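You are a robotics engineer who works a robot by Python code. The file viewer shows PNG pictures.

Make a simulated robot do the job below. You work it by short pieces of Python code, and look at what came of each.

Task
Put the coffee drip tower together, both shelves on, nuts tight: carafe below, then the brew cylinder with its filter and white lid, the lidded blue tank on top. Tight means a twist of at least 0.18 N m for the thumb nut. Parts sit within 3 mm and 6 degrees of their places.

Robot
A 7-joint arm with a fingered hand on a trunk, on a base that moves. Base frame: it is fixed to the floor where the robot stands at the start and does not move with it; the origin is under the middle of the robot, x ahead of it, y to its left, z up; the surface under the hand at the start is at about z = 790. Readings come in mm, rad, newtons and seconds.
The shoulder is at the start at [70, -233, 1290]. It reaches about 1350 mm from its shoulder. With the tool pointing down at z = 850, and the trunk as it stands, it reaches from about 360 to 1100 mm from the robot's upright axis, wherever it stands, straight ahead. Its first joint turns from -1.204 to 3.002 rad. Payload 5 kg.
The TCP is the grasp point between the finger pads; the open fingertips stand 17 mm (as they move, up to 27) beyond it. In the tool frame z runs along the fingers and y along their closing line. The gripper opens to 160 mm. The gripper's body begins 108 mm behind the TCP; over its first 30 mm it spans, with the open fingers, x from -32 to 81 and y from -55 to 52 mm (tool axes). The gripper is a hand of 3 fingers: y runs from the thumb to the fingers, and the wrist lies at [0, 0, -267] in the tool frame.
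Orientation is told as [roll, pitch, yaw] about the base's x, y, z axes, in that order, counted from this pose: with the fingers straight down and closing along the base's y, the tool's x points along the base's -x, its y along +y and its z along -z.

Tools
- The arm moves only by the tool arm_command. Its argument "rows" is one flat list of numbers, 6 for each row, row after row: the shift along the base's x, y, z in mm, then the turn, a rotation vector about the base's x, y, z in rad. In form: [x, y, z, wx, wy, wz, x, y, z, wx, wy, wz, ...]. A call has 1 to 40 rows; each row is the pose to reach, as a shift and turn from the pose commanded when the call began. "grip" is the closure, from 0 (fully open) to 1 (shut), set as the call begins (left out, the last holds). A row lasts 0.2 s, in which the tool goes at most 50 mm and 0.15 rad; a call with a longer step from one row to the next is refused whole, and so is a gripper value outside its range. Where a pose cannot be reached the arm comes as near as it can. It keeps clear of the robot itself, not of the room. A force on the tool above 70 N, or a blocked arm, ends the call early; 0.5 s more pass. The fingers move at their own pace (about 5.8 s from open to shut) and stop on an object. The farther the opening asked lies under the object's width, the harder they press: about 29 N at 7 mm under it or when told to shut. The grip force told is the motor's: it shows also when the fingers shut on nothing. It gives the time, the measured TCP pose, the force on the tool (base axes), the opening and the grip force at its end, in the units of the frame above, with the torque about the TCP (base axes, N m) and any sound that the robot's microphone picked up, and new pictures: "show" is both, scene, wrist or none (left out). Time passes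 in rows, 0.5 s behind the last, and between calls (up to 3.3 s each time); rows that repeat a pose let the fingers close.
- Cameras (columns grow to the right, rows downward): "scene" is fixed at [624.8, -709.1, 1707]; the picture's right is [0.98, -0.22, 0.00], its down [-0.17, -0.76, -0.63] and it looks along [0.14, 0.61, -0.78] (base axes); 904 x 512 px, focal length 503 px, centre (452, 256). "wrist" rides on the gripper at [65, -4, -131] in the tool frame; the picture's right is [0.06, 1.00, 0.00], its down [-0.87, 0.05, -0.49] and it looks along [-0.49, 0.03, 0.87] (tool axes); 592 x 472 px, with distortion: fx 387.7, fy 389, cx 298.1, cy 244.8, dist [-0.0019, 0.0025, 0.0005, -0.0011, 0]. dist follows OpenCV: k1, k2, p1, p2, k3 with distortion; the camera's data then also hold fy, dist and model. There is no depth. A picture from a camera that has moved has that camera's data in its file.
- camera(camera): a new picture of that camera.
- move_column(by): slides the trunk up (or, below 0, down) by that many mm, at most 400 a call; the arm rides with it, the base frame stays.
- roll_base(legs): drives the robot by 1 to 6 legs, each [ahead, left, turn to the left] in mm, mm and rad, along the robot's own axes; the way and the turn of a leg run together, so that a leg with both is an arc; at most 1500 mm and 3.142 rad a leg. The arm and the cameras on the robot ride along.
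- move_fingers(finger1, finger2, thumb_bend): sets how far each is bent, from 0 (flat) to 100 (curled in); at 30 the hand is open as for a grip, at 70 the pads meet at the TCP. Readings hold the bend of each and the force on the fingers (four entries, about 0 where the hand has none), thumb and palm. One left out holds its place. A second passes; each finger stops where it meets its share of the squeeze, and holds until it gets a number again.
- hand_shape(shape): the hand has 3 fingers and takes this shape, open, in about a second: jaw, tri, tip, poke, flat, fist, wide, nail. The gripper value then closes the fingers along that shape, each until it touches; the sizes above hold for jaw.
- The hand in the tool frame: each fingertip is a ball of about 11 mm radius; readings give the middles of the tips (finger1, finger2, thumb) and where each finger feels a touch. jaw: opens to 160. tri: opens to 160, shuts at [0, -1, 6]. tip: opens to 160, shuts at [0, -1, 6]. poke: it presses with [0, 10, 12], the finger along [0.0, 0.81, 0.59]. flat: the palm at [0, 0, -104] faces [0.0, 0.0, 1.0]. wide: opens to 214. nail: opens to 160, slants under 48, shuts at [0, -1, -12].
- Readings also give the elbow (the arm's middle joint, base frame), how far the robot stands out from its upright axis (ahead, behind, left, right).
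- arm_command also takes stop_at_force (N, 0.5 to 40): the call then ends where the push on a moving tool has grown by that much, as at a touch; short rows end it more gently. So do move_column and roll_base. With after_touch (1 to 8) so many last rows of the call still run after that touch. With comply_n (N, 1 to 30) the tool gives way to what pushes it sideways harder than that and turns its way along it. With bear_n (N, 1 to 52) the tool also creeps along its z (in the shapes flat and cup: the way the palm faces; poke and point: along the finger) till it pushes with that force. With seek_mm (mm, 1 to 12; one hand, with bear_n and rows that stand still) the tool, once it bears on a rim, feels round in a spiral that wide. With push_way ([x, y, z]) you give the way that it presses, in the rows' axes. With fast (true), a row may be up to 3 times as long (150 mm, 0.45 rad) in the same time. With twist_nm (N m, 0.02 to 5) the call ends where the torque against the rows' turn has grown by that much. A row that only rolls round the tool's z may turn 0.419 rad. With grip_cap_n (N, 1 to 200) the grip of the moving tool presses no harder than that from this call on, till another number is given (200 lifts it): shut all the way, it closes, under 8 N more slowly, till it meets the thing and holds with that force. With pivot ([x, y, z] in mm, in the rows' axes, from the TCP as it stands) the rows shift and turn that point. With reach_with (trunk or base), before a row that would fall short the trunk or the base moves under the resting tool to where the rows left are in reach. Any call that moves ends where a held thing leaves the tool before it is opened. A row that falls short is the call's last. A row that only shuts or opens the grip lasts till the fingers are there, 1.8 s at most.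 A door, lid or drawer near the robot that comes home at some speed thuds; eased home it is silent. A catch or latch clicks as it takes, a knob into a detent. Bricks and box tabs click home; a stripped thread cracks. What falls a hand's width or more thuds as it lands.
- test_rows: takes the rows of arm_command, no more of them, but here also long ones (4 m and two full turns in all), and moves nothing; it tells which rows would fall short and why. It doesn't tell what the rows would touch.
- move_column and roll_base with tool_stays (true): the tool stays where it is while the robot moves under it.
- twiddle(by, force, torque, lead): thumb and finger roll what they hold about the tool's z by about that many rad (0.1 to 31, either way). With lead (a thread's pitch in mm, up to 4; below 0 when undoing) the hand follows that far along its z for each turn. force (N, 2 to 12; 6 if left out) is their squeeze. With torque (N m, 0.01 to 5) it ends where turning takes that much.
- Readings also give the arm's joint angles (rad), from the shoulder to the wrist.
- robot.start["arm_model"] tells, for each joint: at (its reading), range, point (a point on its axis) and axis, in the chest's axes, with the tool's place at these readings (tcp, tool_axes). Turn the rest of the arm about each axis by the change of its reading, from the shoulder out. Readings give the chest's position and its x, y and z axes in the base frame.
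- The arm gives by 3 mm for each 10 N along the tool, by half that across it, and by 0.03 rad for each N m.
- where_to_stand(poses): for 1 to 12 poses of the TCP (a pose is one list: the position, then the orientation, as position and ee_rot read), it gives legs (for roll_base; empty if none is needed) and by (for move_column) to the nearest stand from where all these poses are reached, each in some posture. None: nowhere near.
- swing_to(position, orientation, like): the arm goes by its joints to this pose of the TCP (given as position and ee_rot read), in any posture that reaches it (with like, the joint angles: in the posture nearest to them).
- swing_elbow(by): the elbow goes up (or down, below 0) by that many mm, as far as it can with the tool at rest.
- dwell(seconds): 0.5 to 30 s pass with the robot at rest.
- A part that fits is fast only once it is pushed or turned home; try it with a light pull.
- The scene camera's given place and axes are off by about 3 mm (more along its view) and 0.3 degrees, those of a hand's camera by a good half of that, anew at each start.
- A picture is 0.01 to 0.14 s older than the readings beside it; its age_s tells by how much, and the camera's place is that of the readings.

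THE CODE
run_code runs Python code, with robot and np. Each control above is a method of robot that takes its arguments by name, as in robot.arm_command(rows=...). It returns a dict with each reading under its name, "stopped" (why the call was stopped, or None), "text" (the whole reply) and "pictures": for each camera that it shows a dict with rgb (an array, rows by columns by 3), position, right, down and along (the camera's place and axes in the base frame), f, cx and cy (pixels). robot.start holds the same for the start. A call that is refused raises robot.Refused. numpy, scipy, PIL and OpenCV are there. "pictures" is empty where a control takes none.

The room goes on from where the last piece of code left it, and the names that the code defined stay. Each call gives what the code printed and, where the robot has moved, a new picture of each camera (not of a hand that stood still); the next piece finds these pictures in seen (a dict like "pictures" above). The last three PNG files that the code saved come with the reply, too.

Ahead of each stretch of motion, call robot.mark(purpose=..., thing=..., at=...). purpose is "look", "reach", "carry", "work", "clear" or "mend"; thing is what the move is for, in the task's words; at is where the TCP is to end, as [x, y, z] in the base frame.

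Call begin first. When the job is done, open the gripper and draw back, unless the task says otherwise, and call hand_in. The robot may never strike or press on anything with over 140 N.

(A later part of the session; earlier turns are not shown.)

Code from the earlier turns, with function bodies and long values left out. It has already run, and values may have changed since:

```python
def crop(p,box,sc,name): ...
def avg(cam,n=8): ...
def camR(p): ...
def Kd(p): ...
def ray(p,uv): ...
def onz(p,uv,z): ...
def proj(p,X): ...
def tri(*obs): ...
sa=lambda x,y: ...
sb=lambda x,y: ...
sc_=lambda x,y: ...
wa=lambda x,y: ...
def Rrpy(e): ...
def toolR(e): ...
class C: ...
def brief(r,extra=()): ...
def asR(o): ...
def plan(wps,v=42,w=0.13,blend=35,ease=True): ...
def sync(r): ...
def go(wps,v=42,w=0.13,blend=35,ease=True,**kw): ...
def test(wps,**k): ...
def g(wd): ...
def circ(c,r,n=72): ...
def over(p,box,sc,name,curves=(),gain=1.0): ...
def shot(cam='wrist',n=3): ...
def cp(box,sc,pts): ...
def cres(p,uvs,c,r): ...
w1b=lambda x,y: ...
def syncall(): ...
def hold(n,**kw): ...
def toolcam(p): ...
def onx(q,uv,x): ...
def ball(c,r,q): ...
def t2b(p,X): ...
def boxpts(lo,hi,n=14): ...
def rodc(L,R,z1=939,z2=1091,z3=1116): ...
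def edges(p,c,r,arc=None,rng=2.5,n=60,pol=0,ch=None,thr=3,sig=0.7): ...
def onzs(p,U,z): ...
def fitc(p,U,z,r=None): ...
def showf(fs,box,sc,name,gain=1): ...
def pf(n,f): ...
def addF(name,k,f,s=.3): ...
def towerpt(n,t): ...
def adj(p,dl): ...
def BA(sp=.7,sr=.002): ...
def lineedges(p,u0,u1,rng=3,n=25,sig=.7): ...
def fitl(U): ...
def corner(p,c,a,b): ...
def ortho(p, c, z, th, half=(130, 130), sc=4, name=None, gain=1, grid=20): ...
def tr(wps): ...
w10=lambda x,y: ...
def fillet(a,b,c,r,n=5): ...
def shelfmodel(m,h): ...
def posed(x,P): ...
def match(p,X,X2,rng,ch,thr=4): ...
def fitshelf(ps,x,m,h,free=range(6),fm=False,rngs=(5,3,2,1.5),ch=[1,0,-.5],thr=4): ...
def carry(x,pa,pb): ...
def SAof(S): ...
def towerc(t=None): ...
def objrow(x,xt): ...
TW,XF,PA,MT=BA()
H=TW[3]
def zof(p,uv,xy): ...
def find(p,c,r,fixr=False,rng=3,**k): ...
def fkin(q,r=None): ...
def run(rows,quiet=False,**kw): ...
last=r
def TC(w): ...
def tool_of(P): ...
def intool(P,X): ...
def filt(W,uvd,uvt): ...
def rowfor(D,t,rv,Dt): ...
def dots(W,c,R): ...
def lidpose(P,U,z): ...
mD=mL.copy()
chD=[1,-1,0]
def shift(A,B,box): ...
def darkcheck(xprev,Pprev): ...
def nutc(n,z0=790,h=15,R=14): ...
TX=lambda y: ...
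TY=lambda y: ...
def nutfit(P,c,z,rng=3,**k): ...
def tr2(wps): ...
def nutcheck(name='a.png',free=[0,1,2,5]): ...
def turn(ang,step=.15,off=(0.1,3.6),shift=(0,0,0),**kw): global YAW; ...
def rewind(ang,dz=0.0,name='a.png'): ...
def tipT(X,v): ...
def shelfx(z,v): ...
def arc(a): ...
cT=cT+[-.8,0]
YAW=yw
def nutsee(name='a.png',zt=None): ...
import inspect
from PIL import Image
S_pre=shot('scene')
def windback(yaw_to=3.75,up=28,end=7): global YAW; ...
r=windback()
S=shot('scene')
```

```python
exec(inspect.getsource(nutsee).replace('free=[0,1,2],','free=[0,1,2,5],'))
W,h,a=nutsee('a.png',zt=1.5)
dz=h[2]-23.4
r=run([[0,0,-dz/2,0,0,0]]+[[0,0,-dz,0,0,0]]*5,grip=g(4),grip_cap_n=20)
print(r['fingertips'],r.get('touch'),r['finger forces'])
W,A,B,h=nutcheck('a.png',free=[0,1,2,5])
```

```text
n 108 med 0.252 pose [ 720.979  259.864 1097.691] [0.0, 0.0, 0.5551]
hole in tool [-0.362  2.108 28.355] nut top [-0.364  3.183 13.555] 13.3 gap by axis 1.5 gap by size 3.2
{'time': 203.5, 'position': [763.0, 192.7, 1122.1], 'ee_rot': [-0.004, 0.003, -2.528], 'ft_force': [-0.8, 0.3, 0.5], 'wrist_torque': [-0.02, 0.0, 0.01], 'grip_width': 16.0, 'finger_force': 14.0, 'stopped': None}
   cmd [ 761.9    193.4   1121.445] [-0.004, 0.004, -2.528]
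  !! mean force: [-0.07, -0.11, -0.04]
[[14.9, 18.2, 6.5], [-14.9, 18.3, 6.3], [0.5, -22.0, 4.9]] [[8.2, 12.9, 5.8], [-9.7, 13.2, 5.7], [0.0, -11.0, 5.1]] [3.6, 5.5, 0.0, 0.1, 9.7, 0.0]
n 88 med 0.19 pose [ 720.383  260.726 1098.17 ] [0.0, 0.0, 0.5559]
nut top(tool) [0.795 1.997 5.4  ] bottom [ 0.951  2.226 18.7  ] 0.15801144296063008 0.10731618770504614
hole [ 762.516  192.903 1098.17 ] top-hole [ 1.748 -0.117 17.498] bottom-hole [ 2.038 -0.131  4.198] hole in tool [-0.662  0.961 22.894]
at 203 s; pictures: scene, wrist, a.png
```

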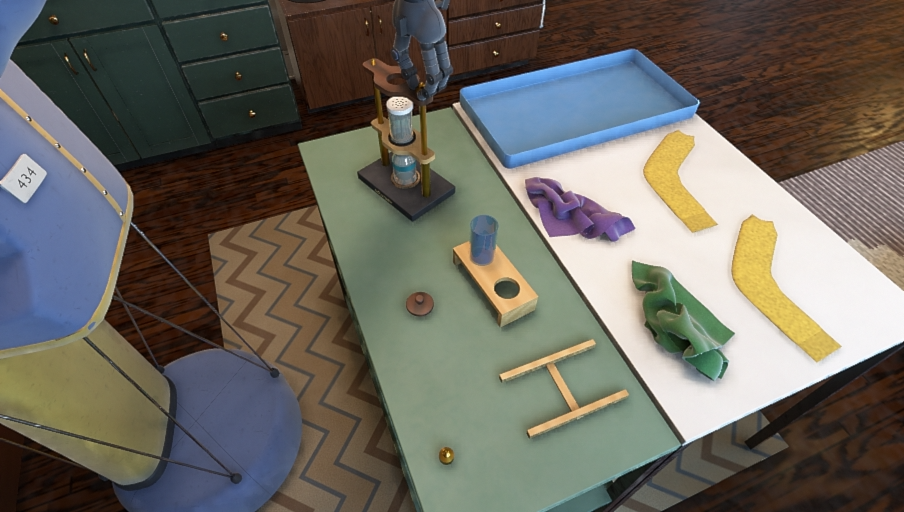

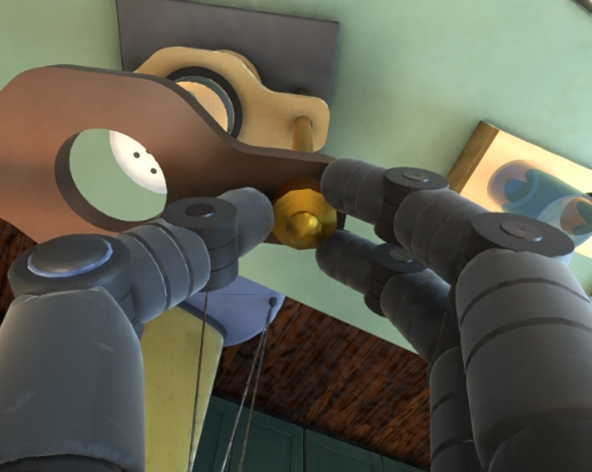

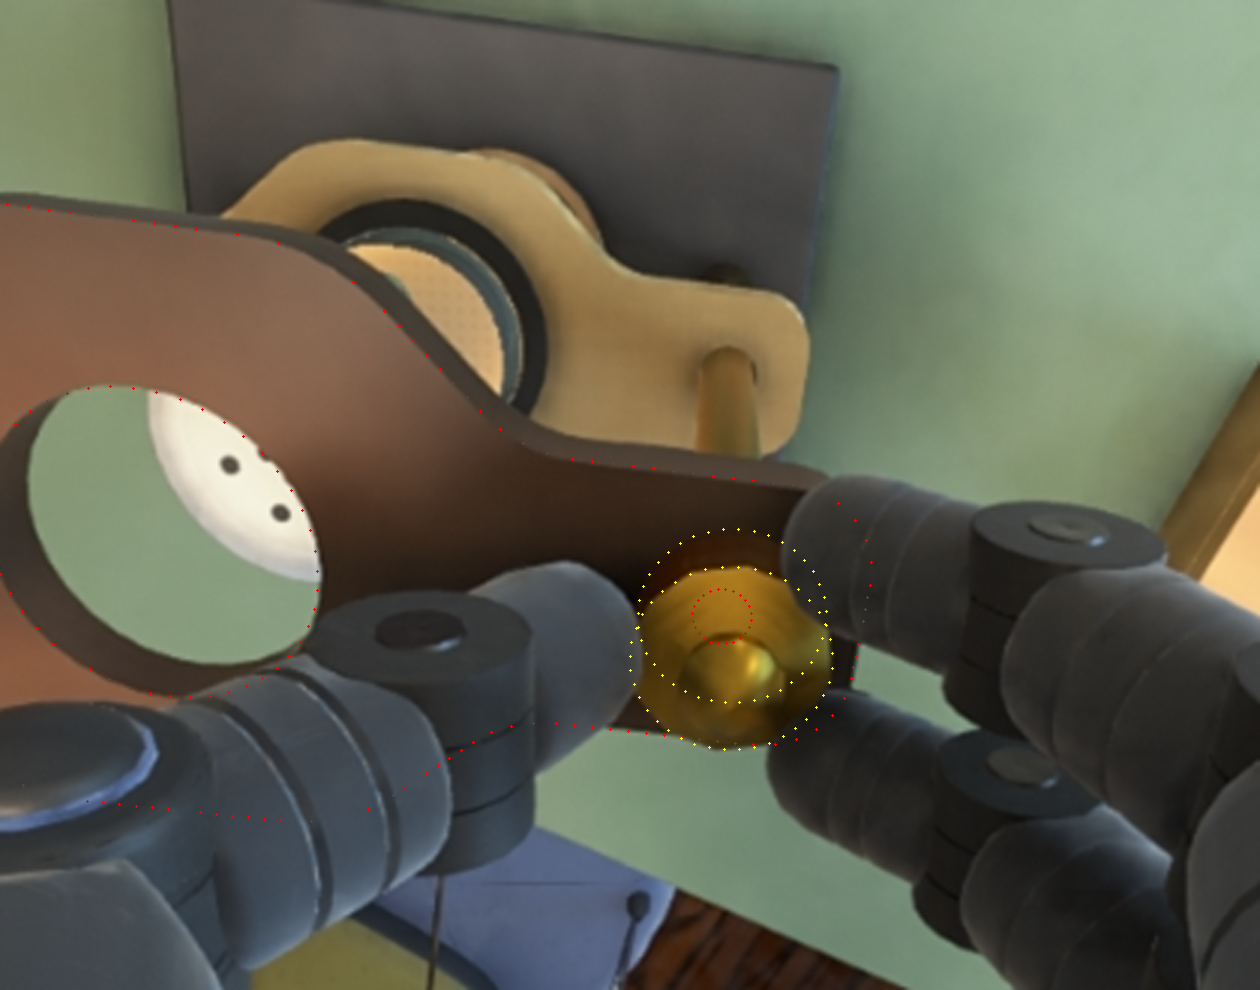

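```python
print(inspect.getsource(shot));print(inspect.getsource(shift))
S=shot('scene')
bx=(408,72,440,112)
ims=[Image.fromarray(x['rgb'].astype('uint8')).crop(bx).resize((512,640),Image.BICUBIC) for x in (S_pre,S)]
im=Image.new('RGB',(1024,640));im.paste(ims[0],(0,0));im.paste(ims[1],(512,0));im.save('s.png')
print(shift(S_pre,S,(419,81,425,87)))
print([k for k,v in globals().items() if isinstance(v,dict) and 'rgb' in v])
```

```text
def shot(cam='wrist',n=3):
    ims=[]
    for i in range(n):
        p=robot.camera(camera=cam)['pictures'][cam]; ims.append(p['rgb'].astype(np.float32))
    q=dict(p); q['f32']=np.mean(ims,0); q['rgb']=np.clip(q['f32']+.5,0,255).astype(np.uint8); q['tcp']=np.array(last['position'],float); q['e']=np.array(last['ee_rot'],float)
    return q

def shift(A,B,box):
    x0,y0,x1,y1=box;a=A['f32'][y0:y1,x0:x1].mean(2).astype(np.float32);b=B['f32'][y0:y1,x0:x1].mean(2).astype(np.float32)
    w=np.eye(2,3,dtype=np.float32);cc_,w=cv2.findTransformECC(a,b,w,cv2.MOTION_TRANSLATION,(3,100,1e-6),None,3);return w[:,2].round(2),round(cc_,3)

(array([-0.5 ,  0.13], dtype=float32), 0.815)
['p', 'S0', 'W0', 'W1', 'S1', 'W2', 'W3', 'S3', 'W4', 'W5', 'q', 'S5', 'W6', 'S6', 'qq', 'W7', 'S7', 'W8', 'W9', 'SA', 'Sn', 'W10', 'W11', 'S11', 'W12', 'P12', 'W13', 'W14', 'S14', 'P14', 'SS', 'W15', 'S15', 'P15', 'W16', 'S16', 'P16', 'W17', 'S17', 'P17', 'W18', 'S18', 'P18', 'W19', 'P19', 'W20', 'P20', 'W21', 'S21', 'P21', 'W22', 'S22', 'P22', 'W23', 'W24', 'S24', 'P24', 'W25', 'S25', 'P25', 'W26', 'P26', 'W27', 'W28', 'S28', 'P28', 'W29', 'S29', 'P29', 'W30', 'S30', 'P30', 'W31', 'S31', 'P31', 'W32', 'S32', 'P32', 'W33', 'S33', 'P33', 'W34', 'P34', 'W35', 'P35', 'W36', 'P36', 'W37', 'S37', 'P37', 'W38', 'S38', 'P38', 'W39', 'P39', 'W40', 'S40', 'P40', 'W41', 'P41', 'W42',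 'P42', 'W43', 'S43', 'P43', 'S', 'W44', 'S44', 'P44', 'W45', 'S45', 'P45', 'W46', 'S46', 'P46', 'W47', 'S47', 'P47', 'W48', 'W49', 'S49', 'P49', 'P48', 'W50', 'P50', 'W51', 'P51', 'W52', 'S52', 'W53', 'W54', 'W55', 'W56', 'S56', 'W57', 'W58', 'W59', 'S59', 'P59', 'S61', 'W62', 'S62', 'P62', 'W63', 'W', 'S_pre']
at 203 s; pictures: s.png
```

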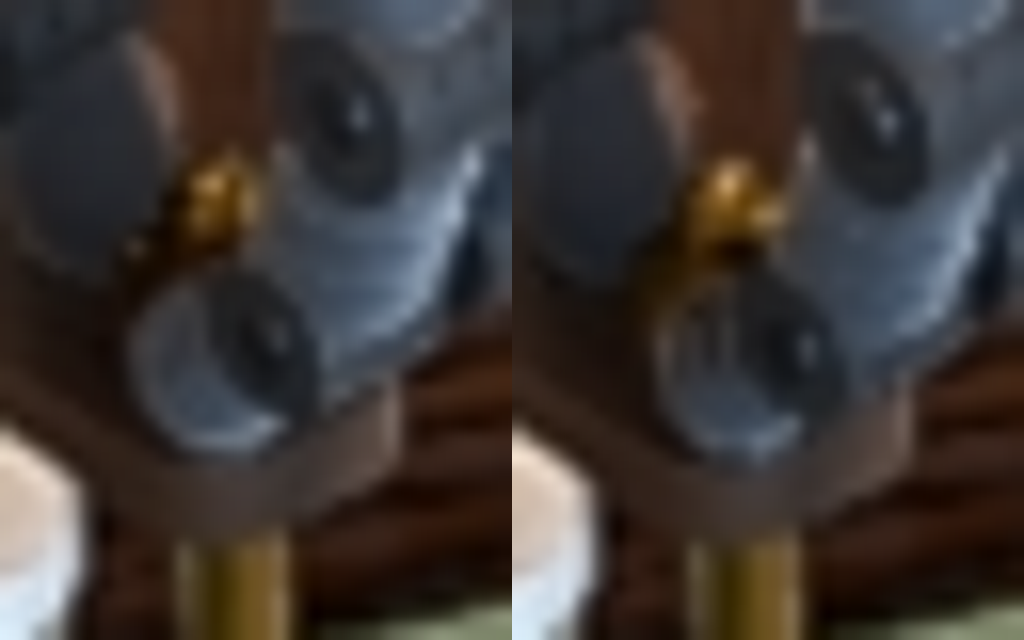

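```python
Wn1=W;Sn1=S
r=turn(-4.9,step=.12,off=(0.0,2.2),bear_n=2,twist_nm=0.22)
print(r['text'])
S=shot('scene')
print(shift(S_pre,S,(355,150,460,222)))
W,A,B,h=nutcheck('a.png',free=[0,1,2,5])
```

```text
Traceback (most recent call last):
  File "code97", line 2, in <module>
    r=turn(-4.9,step=.12,off=(0.0,2.2),bear_n=2,twist_nm=0.22)
  File "code77", line 10, in turn
    r=run(rows,**kw)
  File "code45", line 4, in run
    r=_run(rows,quiet,**kw)
  File "code4", line 39, in run
    r=robot.arm_command(rows=[round(float(x),5) for x in rows.ravel()],**kw); last=r; LOG.append(r)
Refused: rows must be a list of 6 to 240 entries
at 203 s; pictures: none, as the robot has not moved
```

```python
r=turn(-4.9,step=.13,off=(0.0,2.2),bear_n=2,twist_nm=0.22)
print(r['text'])
S=shot('scene')
print(shift(S_pre,S,(355,150,460,222)))
W,A,B,h=nutcheck('a.png',free=[0,1,2,5])
```

```text
{'time': 211.6, 'position': [761.1, 191.6, 1120.8], 'ee_rot': [-0.006, -0.003, -1.143], 'ft_force': [-0.5, 0.7, 1.3], 'wrist_torque': [-0.02, -0.15, 0.15], 'grip_width': 15.7, 'finger_force': 19.6, 'stopped': None}
   cmd [ 761.1  191.6 1120.8] [-0.006, -0.003, -1.143]
turned -4.898 yaw -1.144 dz -1.3 nut axis [ 763.1  192.5 1120.8] [1.96, 0.002, -1.759, 1.365, -1.478, 0.429, 2.487]
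[[14.9, 16.5, 6.3], [-15.2, 17.0, 6.0], [-0.1, -20.0, 4.3]] [[8.2, 12.6, 6.1], [-10.4, 12.1, 7.9], [-1.6, -11.3, 3.3]] [11.3, 12.2, 0.0, 0.0, 17.2, 0.0]
time: 211.6
position: [761.1, 191.6, 1120.8]
ee_rot: [-0.006, -0.003, -1.143]
ft_force: [-0.5, 0.7, 1.3]
wrist_torque: [-0.02, -0.15, 0.15]
grip_width: 15.7
finger_force: 19.6
shape: tip
bend: [68.0, 67.0, 66.0]
finger forces: [11.3, 12.2, 0.0, 0.0, 17.2, 0.0]
fingertips: [[14.9, 16.5, 6.3], [-15.2, 17.0, 6.0], [-0.1, -20.0, 4.3]]
touch: [[8.2, 12.6, 6.1], [-10.4, 12.1, 7.9], [-1.6, -11.3, 3.3]]
joint angles: [1.96, 0.002, -1.759, 1.365, -1.478, 0.429, 2.487]
elbow: [591.9, -194.4, 1491.3]
joints allow a turn about the tool's z of: [0.349, -6.109]
trunk travel left (down, up): [-672.0, 268.0]
robot x, y, heading: [0.9, 2.3, -0.001]
stands out: [835.0, 282.0, 280.0, 306.0]
chest position: [-11.3, -0.5, 1284.0]
chest axes: [[1.0, 0.0, 0.0084], [0.0, 1.0, 0.0008], [-0.0084, -0.0008, 1.0]]
(array([ 0.12, -0.04], dtype=float32), 0.994)
n 64 med 0.165 pose [ 720.571  261.151 1099.893] [0.0, 0.0, 0.5581]
nut top(tool) [-0.172  2.07   5.4  ] bottom [ 0.018  2.126 18.7  ] 0.08201393884957575 0.09744531139323875
hole [ 762.852  193.42  1099.893] top-hole [-0.08  -0.321 16.043] bottom-hole [-0.148 -0.194  2.742] hole in tool [ 0.143  2.354 21.441]
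at 212 s; pictures: scene, wrist, a.png
```

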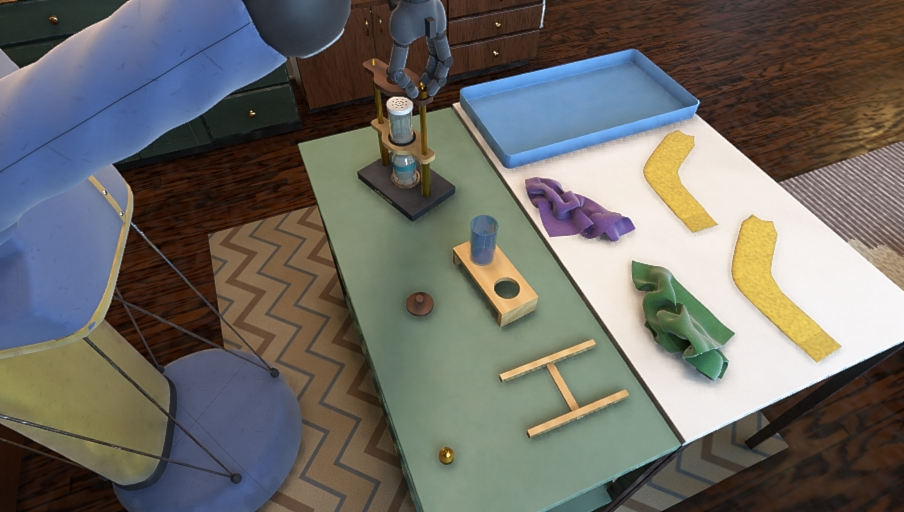

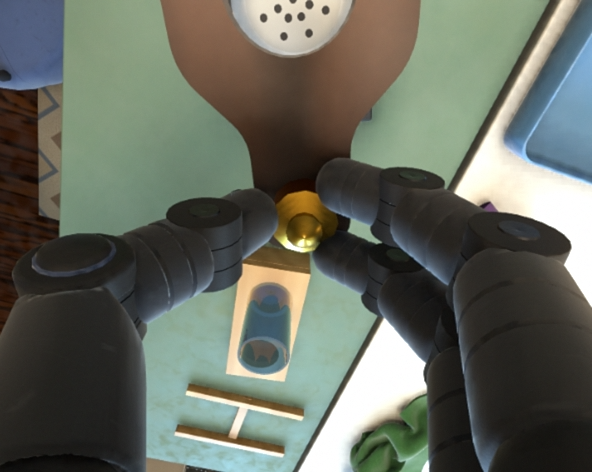

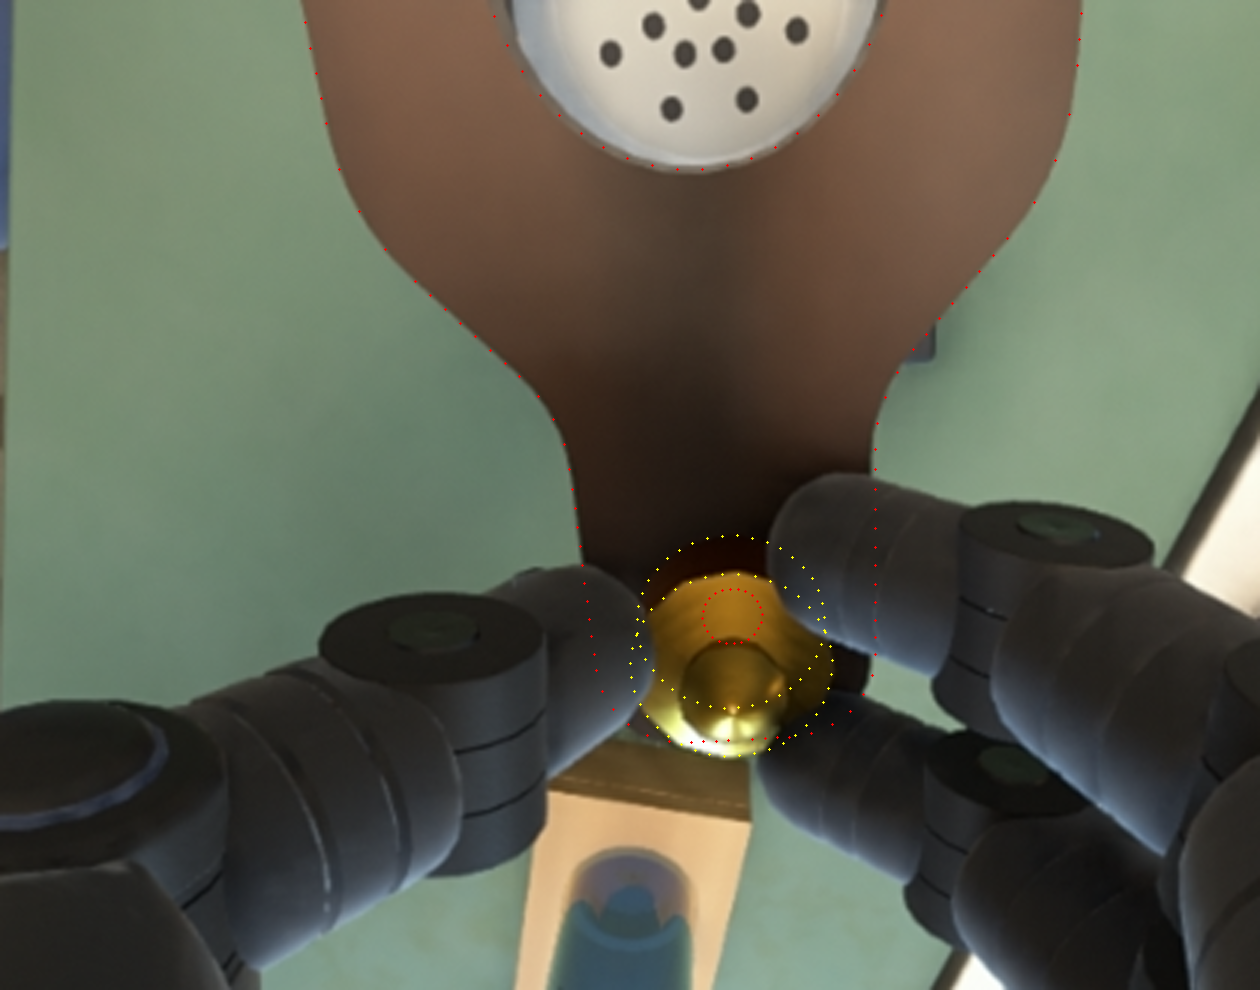

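```python
Wn2=W;Sn2=S
def turn2(ang,step=.05,off=(0,2.2),rest=3,**kw):
    global YAW
    y0=last['ee_rot'][2];j0=last['joint angles'][6]
    n=int(np.ceil(abs(ang)/step-1e-9));pv=toolR(last['ee_rot'])@[off[0],off[1],0]
    rows=[[0,0,0,0,0,ang*(i+1)/n] for i in range(n)]
    r=run(rows,pivot=[float(v) for v in pv],**kw)
    dy=(r['ee_rot'][2]-y0+np.pi)%(2*np.pi)-np.pi;YAW+=dy;syncall()
    print('turned',round(dy,3),'YAW',round(YAW,3),r['joint angles']);print(r['fingertips'],r.get('touch'),r['finger forces'])
    return r
r=turn2(-0.2,twist_nm=0.13)
W=shot();Wn3=W
def nutpair(Ws,name='a.png'):
    bx=(265,170,345,260);im=Image.new('RGB',(480*len(Ws),540))
    for i,x in enumerate(Ws):
        im.paste(Image.fromarray(np.clip(255*(x['f32']/255)**.65,0,255).astype('uint8')).crop(bx).resize((480,540),Image.BICUBIC),(480*i,0))
    im.save(name)
nutpair([Wn1,Wn2,Wn3])
```

```text
{'time': 212.8, 'position': [762.2, 192.3, 1120.5], 'ee_rot': [0.0, 0.001, -1.338], 'ft_force': [1.6, 1.7, 0.6], 'wrist_torque': [-0.02, -0.07, 0.17], 'grip_width': 15.5, 'finger_force': 20.2, 'stopped': None}
   cmd [ 761.1  191.6 1120.8] [-0.006, -0.003, -1.343]
turned -0.195 YAW -1.339 [2.028, -0.007, -1.864, 1.395, -1.363, 0.51, 2.723]
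[[14.9, 16.5, 6.3], [-15.2, 17.0, 6.0], [-0.4, -19.4, 3.8]] [[9.8, 10.7, 5.7], [-10.3, 11.4, 8.4], [-0.7, -10.6, 4.7]] [12.0, 14.2, 0.1, 0.0, 17.0, 0.0]
at 213 s; pictures: scene, wrist, a.png
```

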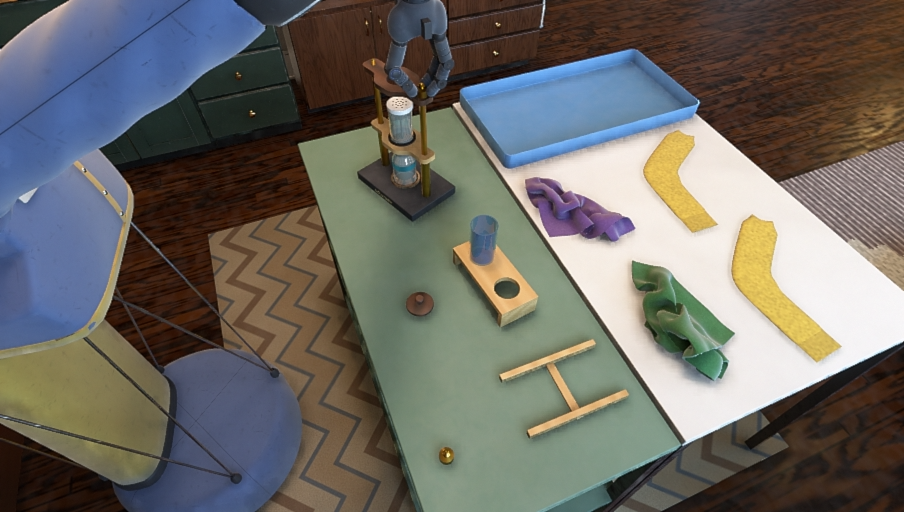

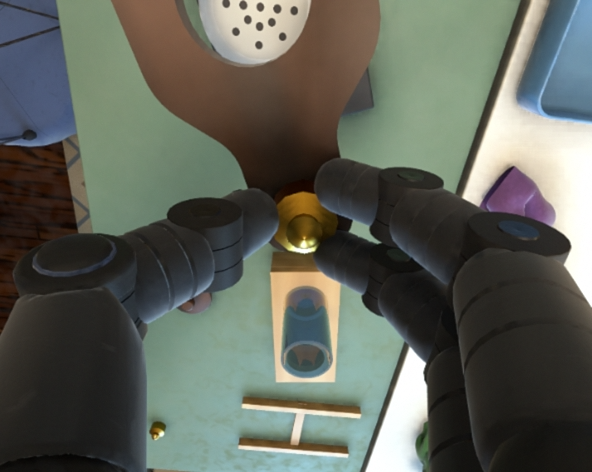

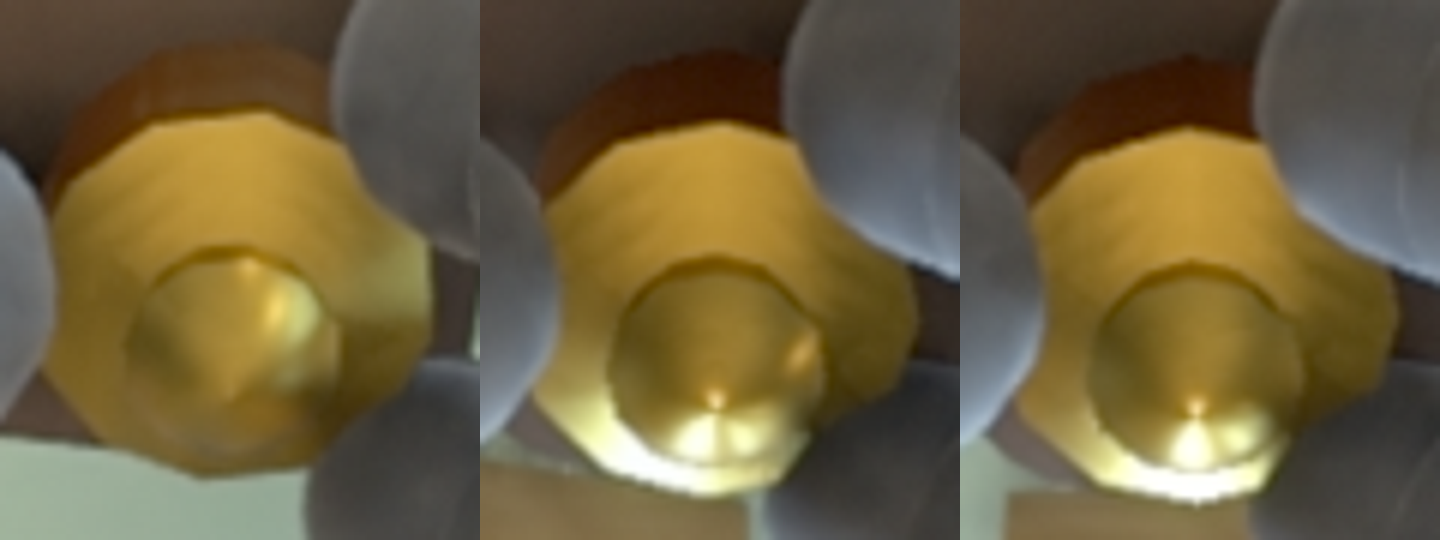

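```python
robot.mark(purpose='work',thing='thumb nut',at=[765,194,1128])
r=windback(yaw_to=2.05)
W,h,a=nutsee('a.png',zt=0.0);Wn4=W
S=shot('scene');print(shift(S_pre,S,(355,150,460,222)))
```

```text
{'time': 217.9, 'position': [766.8, 193.8, 1126.3], 'ee_rot': [-0.007, 0.001, 2.047], 'ft_force': [-1.0, 0.0, 0.6], 'wrist_torque': [0.0, -0.02, -0.01], 'grip_width': 41.0, 'finger_force': 0.1, 'stopped': None}
   cmd [ 762.2  192.3 1127.5] [0.0, 0.001, 2.0512]
YAW 2.045814692820413 [2.281, -0.113, -2.257, 1.471, -0.85, 0.775, -0.424] None
n 158 med 0.177 pose [ 719.755  260.646 1099.908] [0.0, 0.0, 0.5538]
hole in tool [-1.371  4.496 27.39 ] nut top [-0.846  4.159 14.09 ] 13.33 gap by axis -1.1 gap by size 2.0
(array([ 0.01, -0.02], dtype=float32), 0.999)
at 218 s; pictures: scene, wrist, a.png
```

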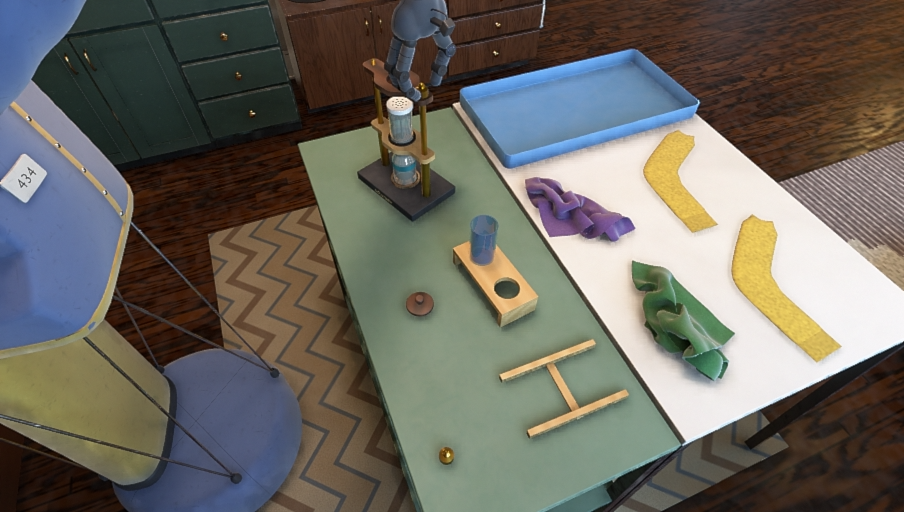

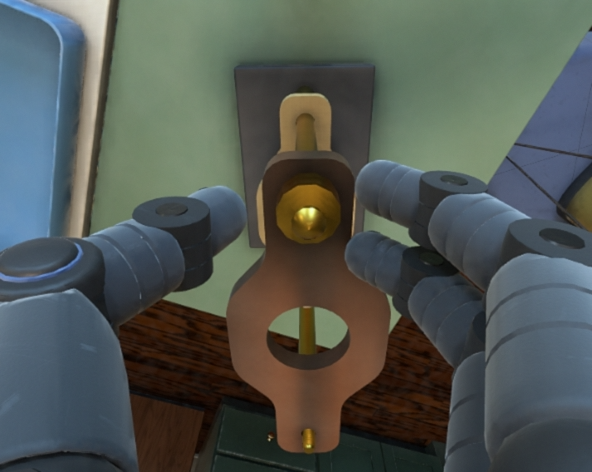

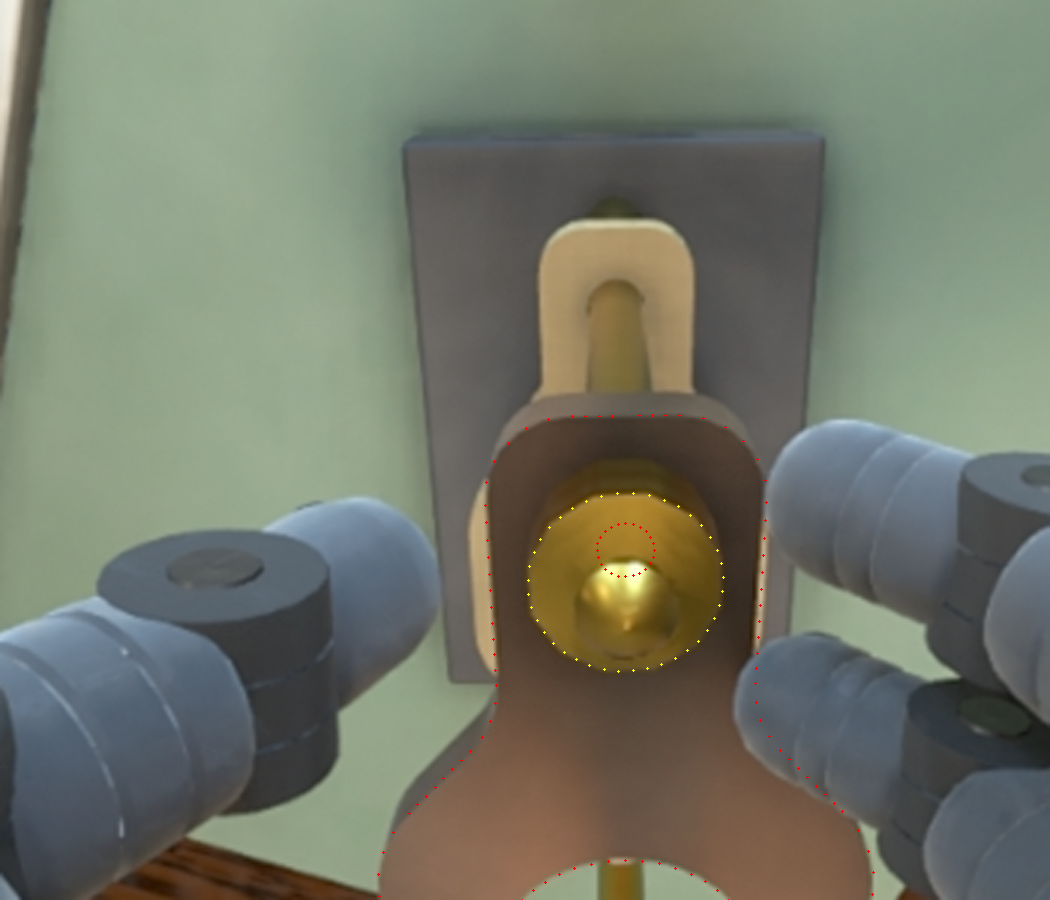

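```python
Rt=toolR(last['ee_rot']);d=Rt@[-0.3,1.3,h[2]-23.5]
r=run([[*(d/2),0,0,0]]+[[*d,0,0,0]]*7,grip=g(2),grip_cap_n=28)
print(r['fingertips'],r.get('touch'),r['finger forces'])
W,A,B,h=nutcheck('a.png',free=[0,1,2,5]);Wn5=W
```

```text
{'time': 219.8, 'position': [766.6, 194.0, 1121.5], 'ee_rot': [-0.01, 0.0, 2.052], 'ft_force': [2.0, 2.8, 0.1], 'wrist_torque': [0.05, -0.04, 0.1], 'grip_width': 16.4, 'finger_force': 27.4, 'stopped': None}
   cmd [ 765.533  193.48  1122.401] [-0.007, 0.001, 2.047]
  !! mean force: [0.82, 1.23, 0.1]
[[15.0, 18.9, 6.4], [-15.0, 15.9, 5.7], [-0.8, -18.2, 3.5]] [[8.9, 13.7, 5.6], [-9.0, 12.4, 6.0], [2.4, -10.6, 5.6]] [12.2, 11.2, 0.0, 0.1, 24.7, 0.0]
n 142 med 0.178 pose [ 721.173  260.621 1098.976] [0.0, 0.0, 0.5528]
nut top(tool) [1.492 4.779 5.4  ] bottom [ 1.735  6.206 18.7  ] 1.3687044403008253 0.08816109074308365
hole [ 763.096  192.668 1098.976] top-hole [-0.456 -1.37  17.847] bottom-hole [-1.481 -2.183  4.533] hole in tool [ 0.48   3.933 23.257]
at 220 s; pictures: scene, wrist, a.png
```

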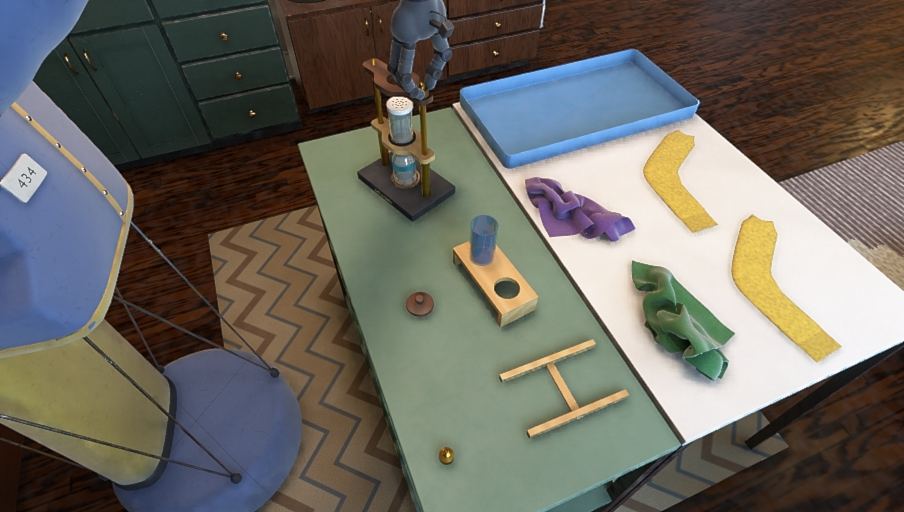

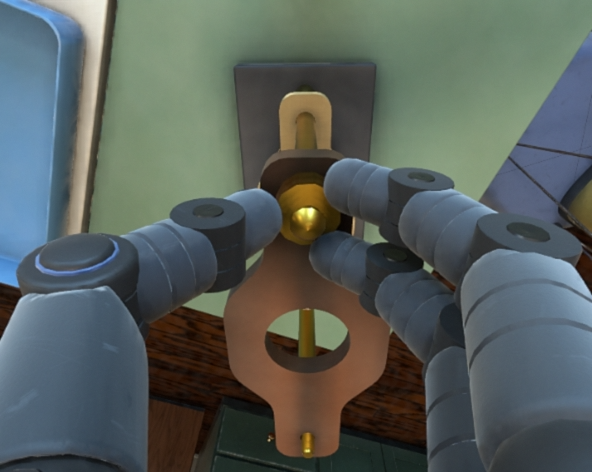

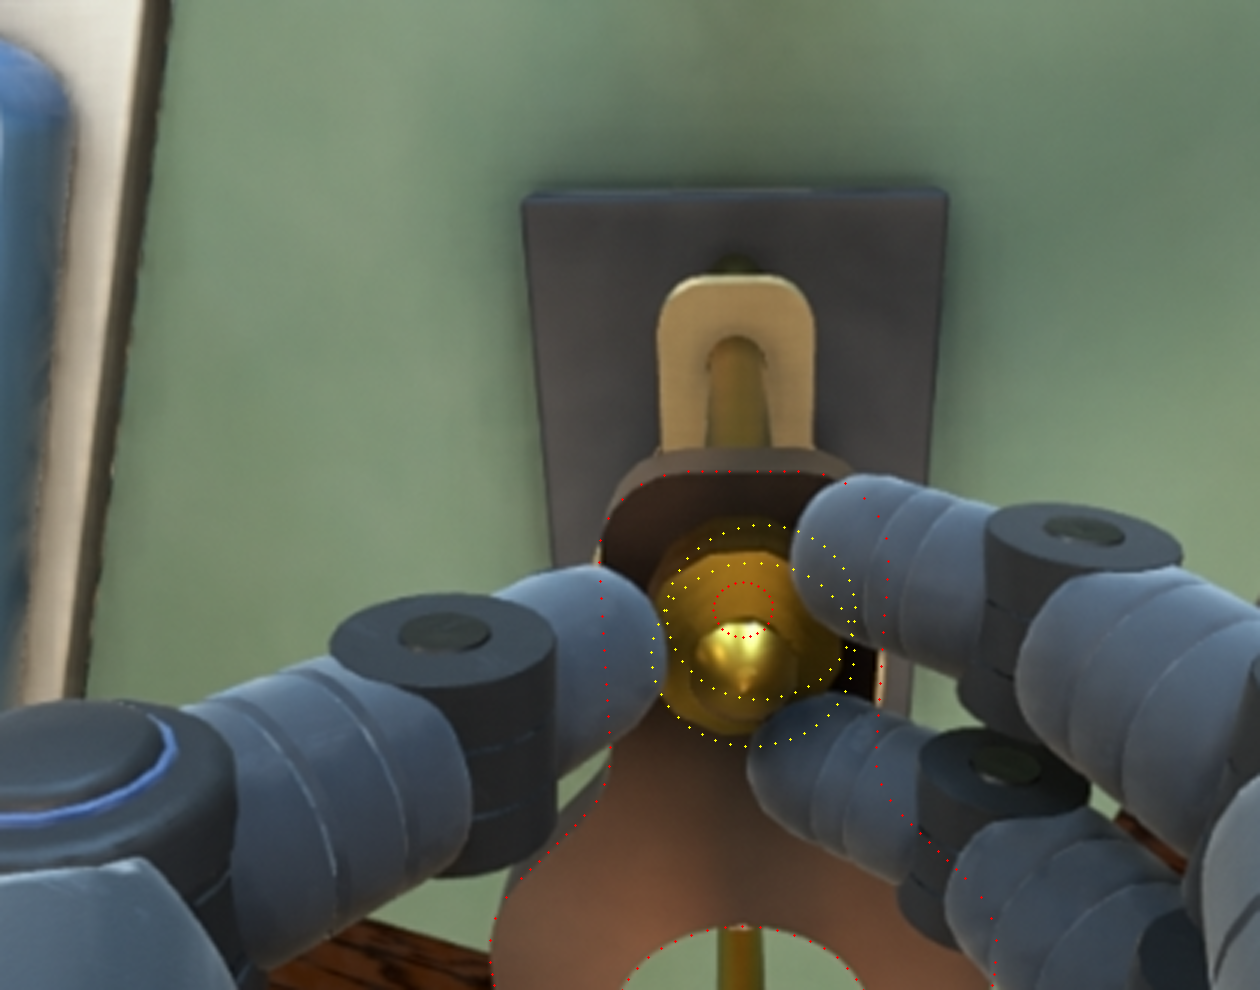

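```python
def turn2(ang,step=.05,off=(0,2.2),sh=(0,0,0),**kw):
    global YAW
    y0=last['ee_rot'][2];j0=last['joint angles'][6]
    n=int(np.ceil(abs(ang)/step-1e-9));pv=toolR(last['ee_rot'])@[off[0],off[1],0]
    rows=[[*(np.array(sh)*min(1,(i+1)/2)),0,0,ang*(i+1)/n] for i in range(n)]
    r=run(rows,pivot=[float(v) for v in pv],**kw)
    dy=(r['ee_rot'][2]-y0+np.pi)%(2*np.pi)-np.pi;YAW+=dy;syncall()
    print('turned',round(dy,3),'YAW',round(YAW,3),r['joint angles']);print(r['fingertips'],r.get('touch'),r['finger forces'])
    return r
r=turn2(-0.45,off=(1.2,3.5),sh=(0.3,0.4,0),twist_nm=0.18)
W=shot();Wn6=W;nutpair([Wn4,Wn5,Wn6])
S=shot('scene');print(shift(S_pre,S,(355,150,460,222)))
```

```text
{'time': 223.1, 'position': [767.1, 192.6, 1121.5], 'ee_rot': [-0.014, -0.001, 1.619], 'ft_force': [0.5, 0.3, 0.0], 'wrist_torque': [-0.01, -0.05, 0.22], 'grip_width': 16.4, 'finger_force': 28.4, 'stopped': 'stopped in row 9: the torque grew by the amount asked; the commanded pose is now the measured one'}
   cmd [ 767.1  192.6 1121.5] [-0.014, -0.001, 1.619]
turned -0.433 YAW 1.613 [2.231, -0.084, -2.178, 1.461, -0.969, 0.716, -0.054]
[[14.8, 19.4, 4.6], [-15.0, 15.9, 5.7], [-0.8, -18.2, 3.5]] [[9.7, 13.6, 6.3], [-8.7, 11.2, 6.0], [0.3, -9.9, 6.1]] [18.6, 13.4, 0.0, 0.0, 26.1, 0.0]
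(array([-0.  ,  0.01], dtype=float32), 0.999)
at 223 s; pictures: scene, wrist, a.png
```

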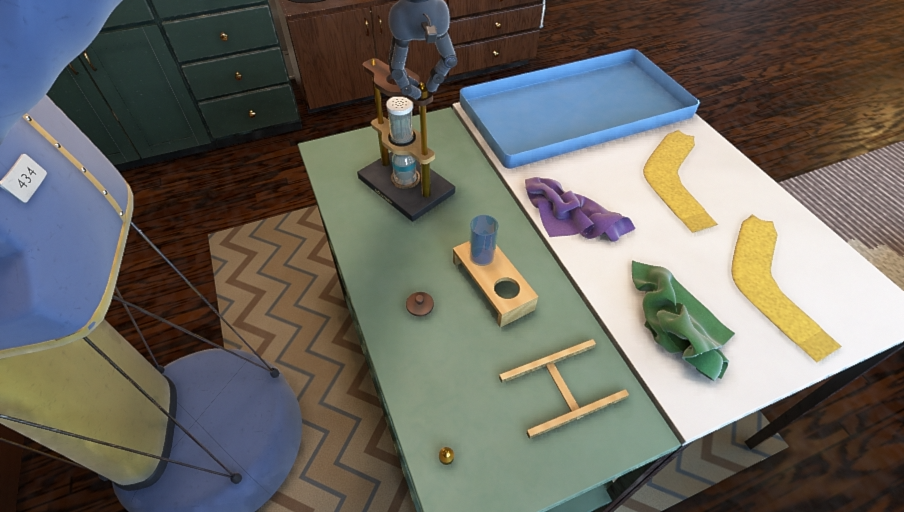

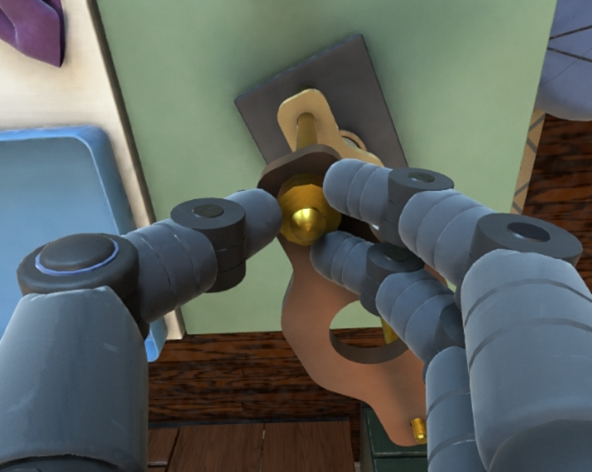

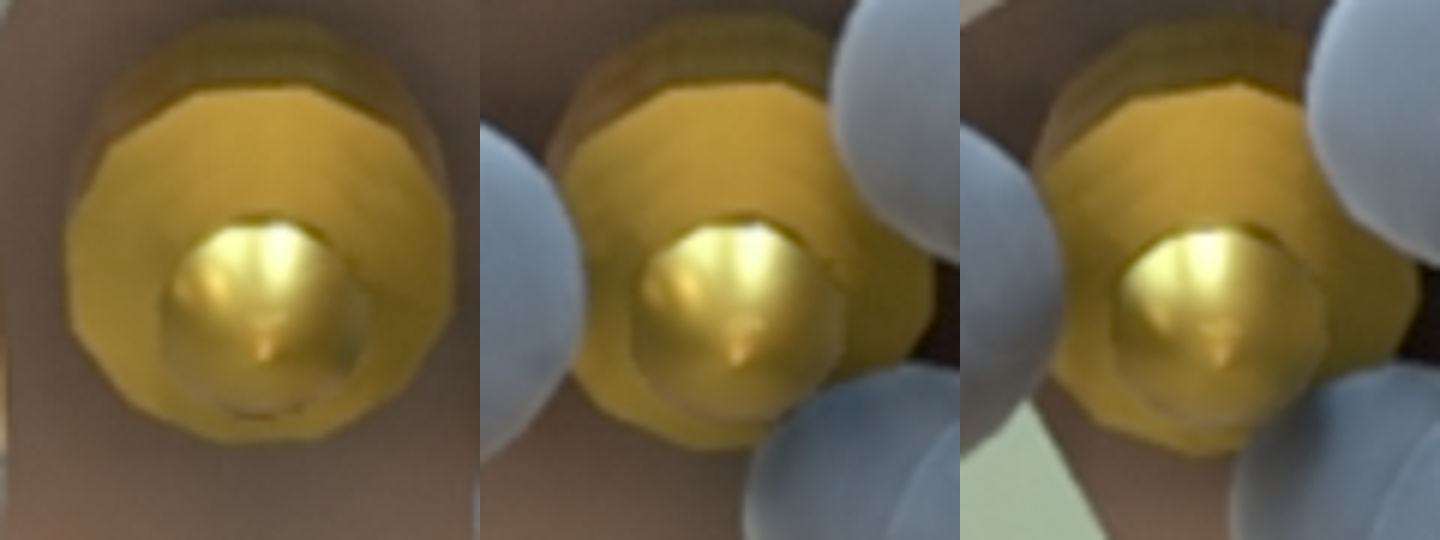

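```python
r=turn2(-0.22,step=.055,off=(1.2,3.5),twist_nm=0.12)
print(r['text'])
W=shot();Wn7=W;nutpair([Wn5,Wn6,Wn7])
S=shot('scene');print(shift(S_pre,S,(355,150,460,222)))
```

```text
{'time': 224.1, 'position': [767.7, 190.9, 1123.2], 'ee_rot': [-0.016, -0.001, 1.4], 'ft_force': [-2.1, -1.7, 0.3], 'wrist_torque': [-0.04, -0.15, 0.18], 'grip_width': 15.5, 'finger_force': 27.7, 'stopped': None}
   cmd [ 767.1  192.6 1121.5] [-0.014, -0.001, 1.399]
turned -0.219 YAW 1.394 [2.208, -0.073, -2.142, 1.45, -1.028, 0.696, 0.131]
[[14.9, 17.7, 5.1], [-14.8, 17.4, 7.5], [0.2, -15.9, 4.0]] [[10.0, 12.8, 7.5], [-9.7, 13.7, 6.8], [-1.0, -9.6, 6.6]] [15.6, 15.6, 0.0, 0.0, 23.8, 0.0]
time: 224.1
position: [767.7, 190.9, 1123.2]
ee_rot: [-0.016, -0.001, 1.4]
ft_force: [-2.1, -1.7, 0.3]
wrist_torque: [-0.04, -0.15, 0.18]
grip_width: 15.5
finger_force: 27.7
shape: tip
bend: [67.0, 66.0, 67.0]
finger forces: [15.6, 15.6, 0.0, 0.0, 23.8, 0.0]
fingertips: [[14.9, 17.7, 5.1], [-14.8, 17.4, 7.5], [0.2, -15.9, 4.0]]
touch: [[10.0, 12.8, 7.5], [-9.7, 13.7, 6.8], [-1.0, -9.6, 6.6]]
joint angles: [2.208, -0.073, -2.142, 1.45, -1.028, 0.696, 0.131]
elbow: [529.3, -160.7, 1595.0]
joints allow a turn about the tool's z of: [2.967, -3.491]
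trunk travel left (down, up): [-672.0, 268.0]
robot x, y, heading: [0.9, 2.2, -0.001]
stands out: [842.0, 282.0, 280.0, 309.0]
chest position: [-10.8, -1.7, 1284.1]
chest axes: [[1.0, -0.0002, 0.0084], [0.0002, 1.0, 0.0014], [-0.0084, -0.0014, 1.0]]
(array([0.04, 0.01], dtype=float32), 0.998)
at 224 s; pictures: scene, wrist, a.png
```

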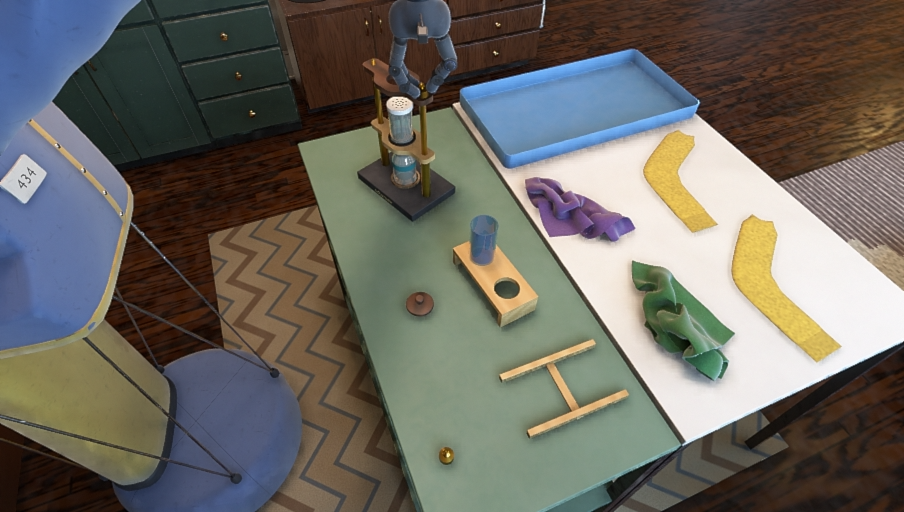

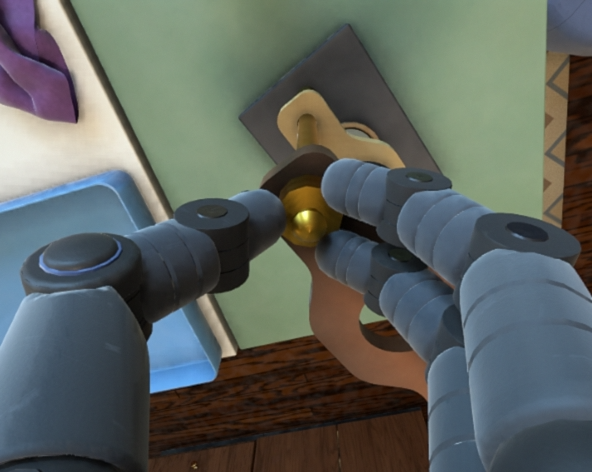

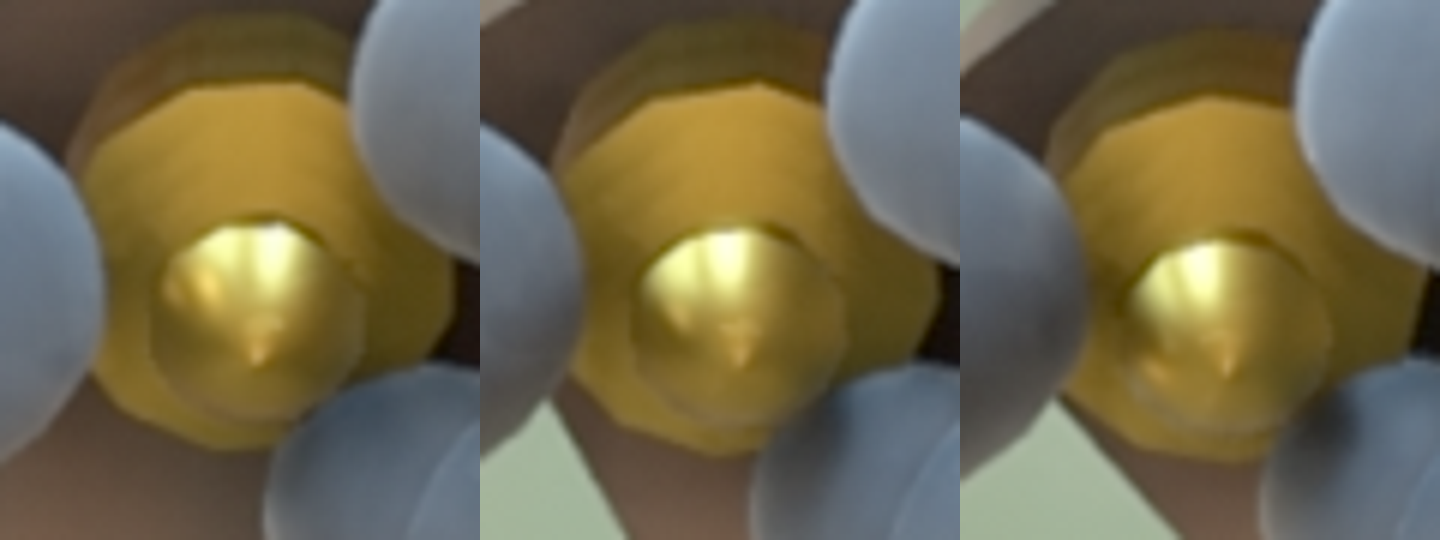

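```python
W=shot();P=adj(W,MT);t,Rt=tool_of(P)
x,_=fitshelf([P],[*cT,1099,0,0,0.553],mD,H,free=[0,1,2,5],ch=chD,thr=2,rngs=(8,5,3,2,1.5))
h=(posed(x,[0,-H,0])-t)@Rt;print(h)
syncall()
e=np.array(last['ee_rot']);dR=(Rrpy([0,0,e[2]])*Rrpy(e).inv()).as_rotvec()*0.7
r=run([[0,0,0,*(dR/2)],[0,0,0,*dR]],grip=g(23))
W,h,a=nutsee('a.png',zt=1.2)
```

```text
n 57 med 0.172 pose [ 722.071  260.499 1099.072] [0.0, 0.0, 0.5455]
[-0.531  5.379 24.559]
{'time': 225.0, 'position': [767.6, 192.1, 1124.6], 'ee_rot': [-0.003, 0.006, 1.396], 'ft_force': [-0.8, 0.1, -0.2], 'wrist_torque': [-0.03, 0.02, -0.01], 'grip_width': 22.6, 'finger_force': 0.1, 'stopped': None}
   cmd [ 767.7  190.9 1123.2] [-0.0048, -0.0003, 1.4]
n 67 med 0.197 pose [ 720.904  260.13  1101.444] [0.0, 0.0, 0.5497]
hole in tool [ 0.95   4.629 24.253] nut top [1.245 3.535 9.753] 13.18 gap by axis 0.6 gap by size 1.5
at 225 s; pictures: scene, wrist, a.png
```

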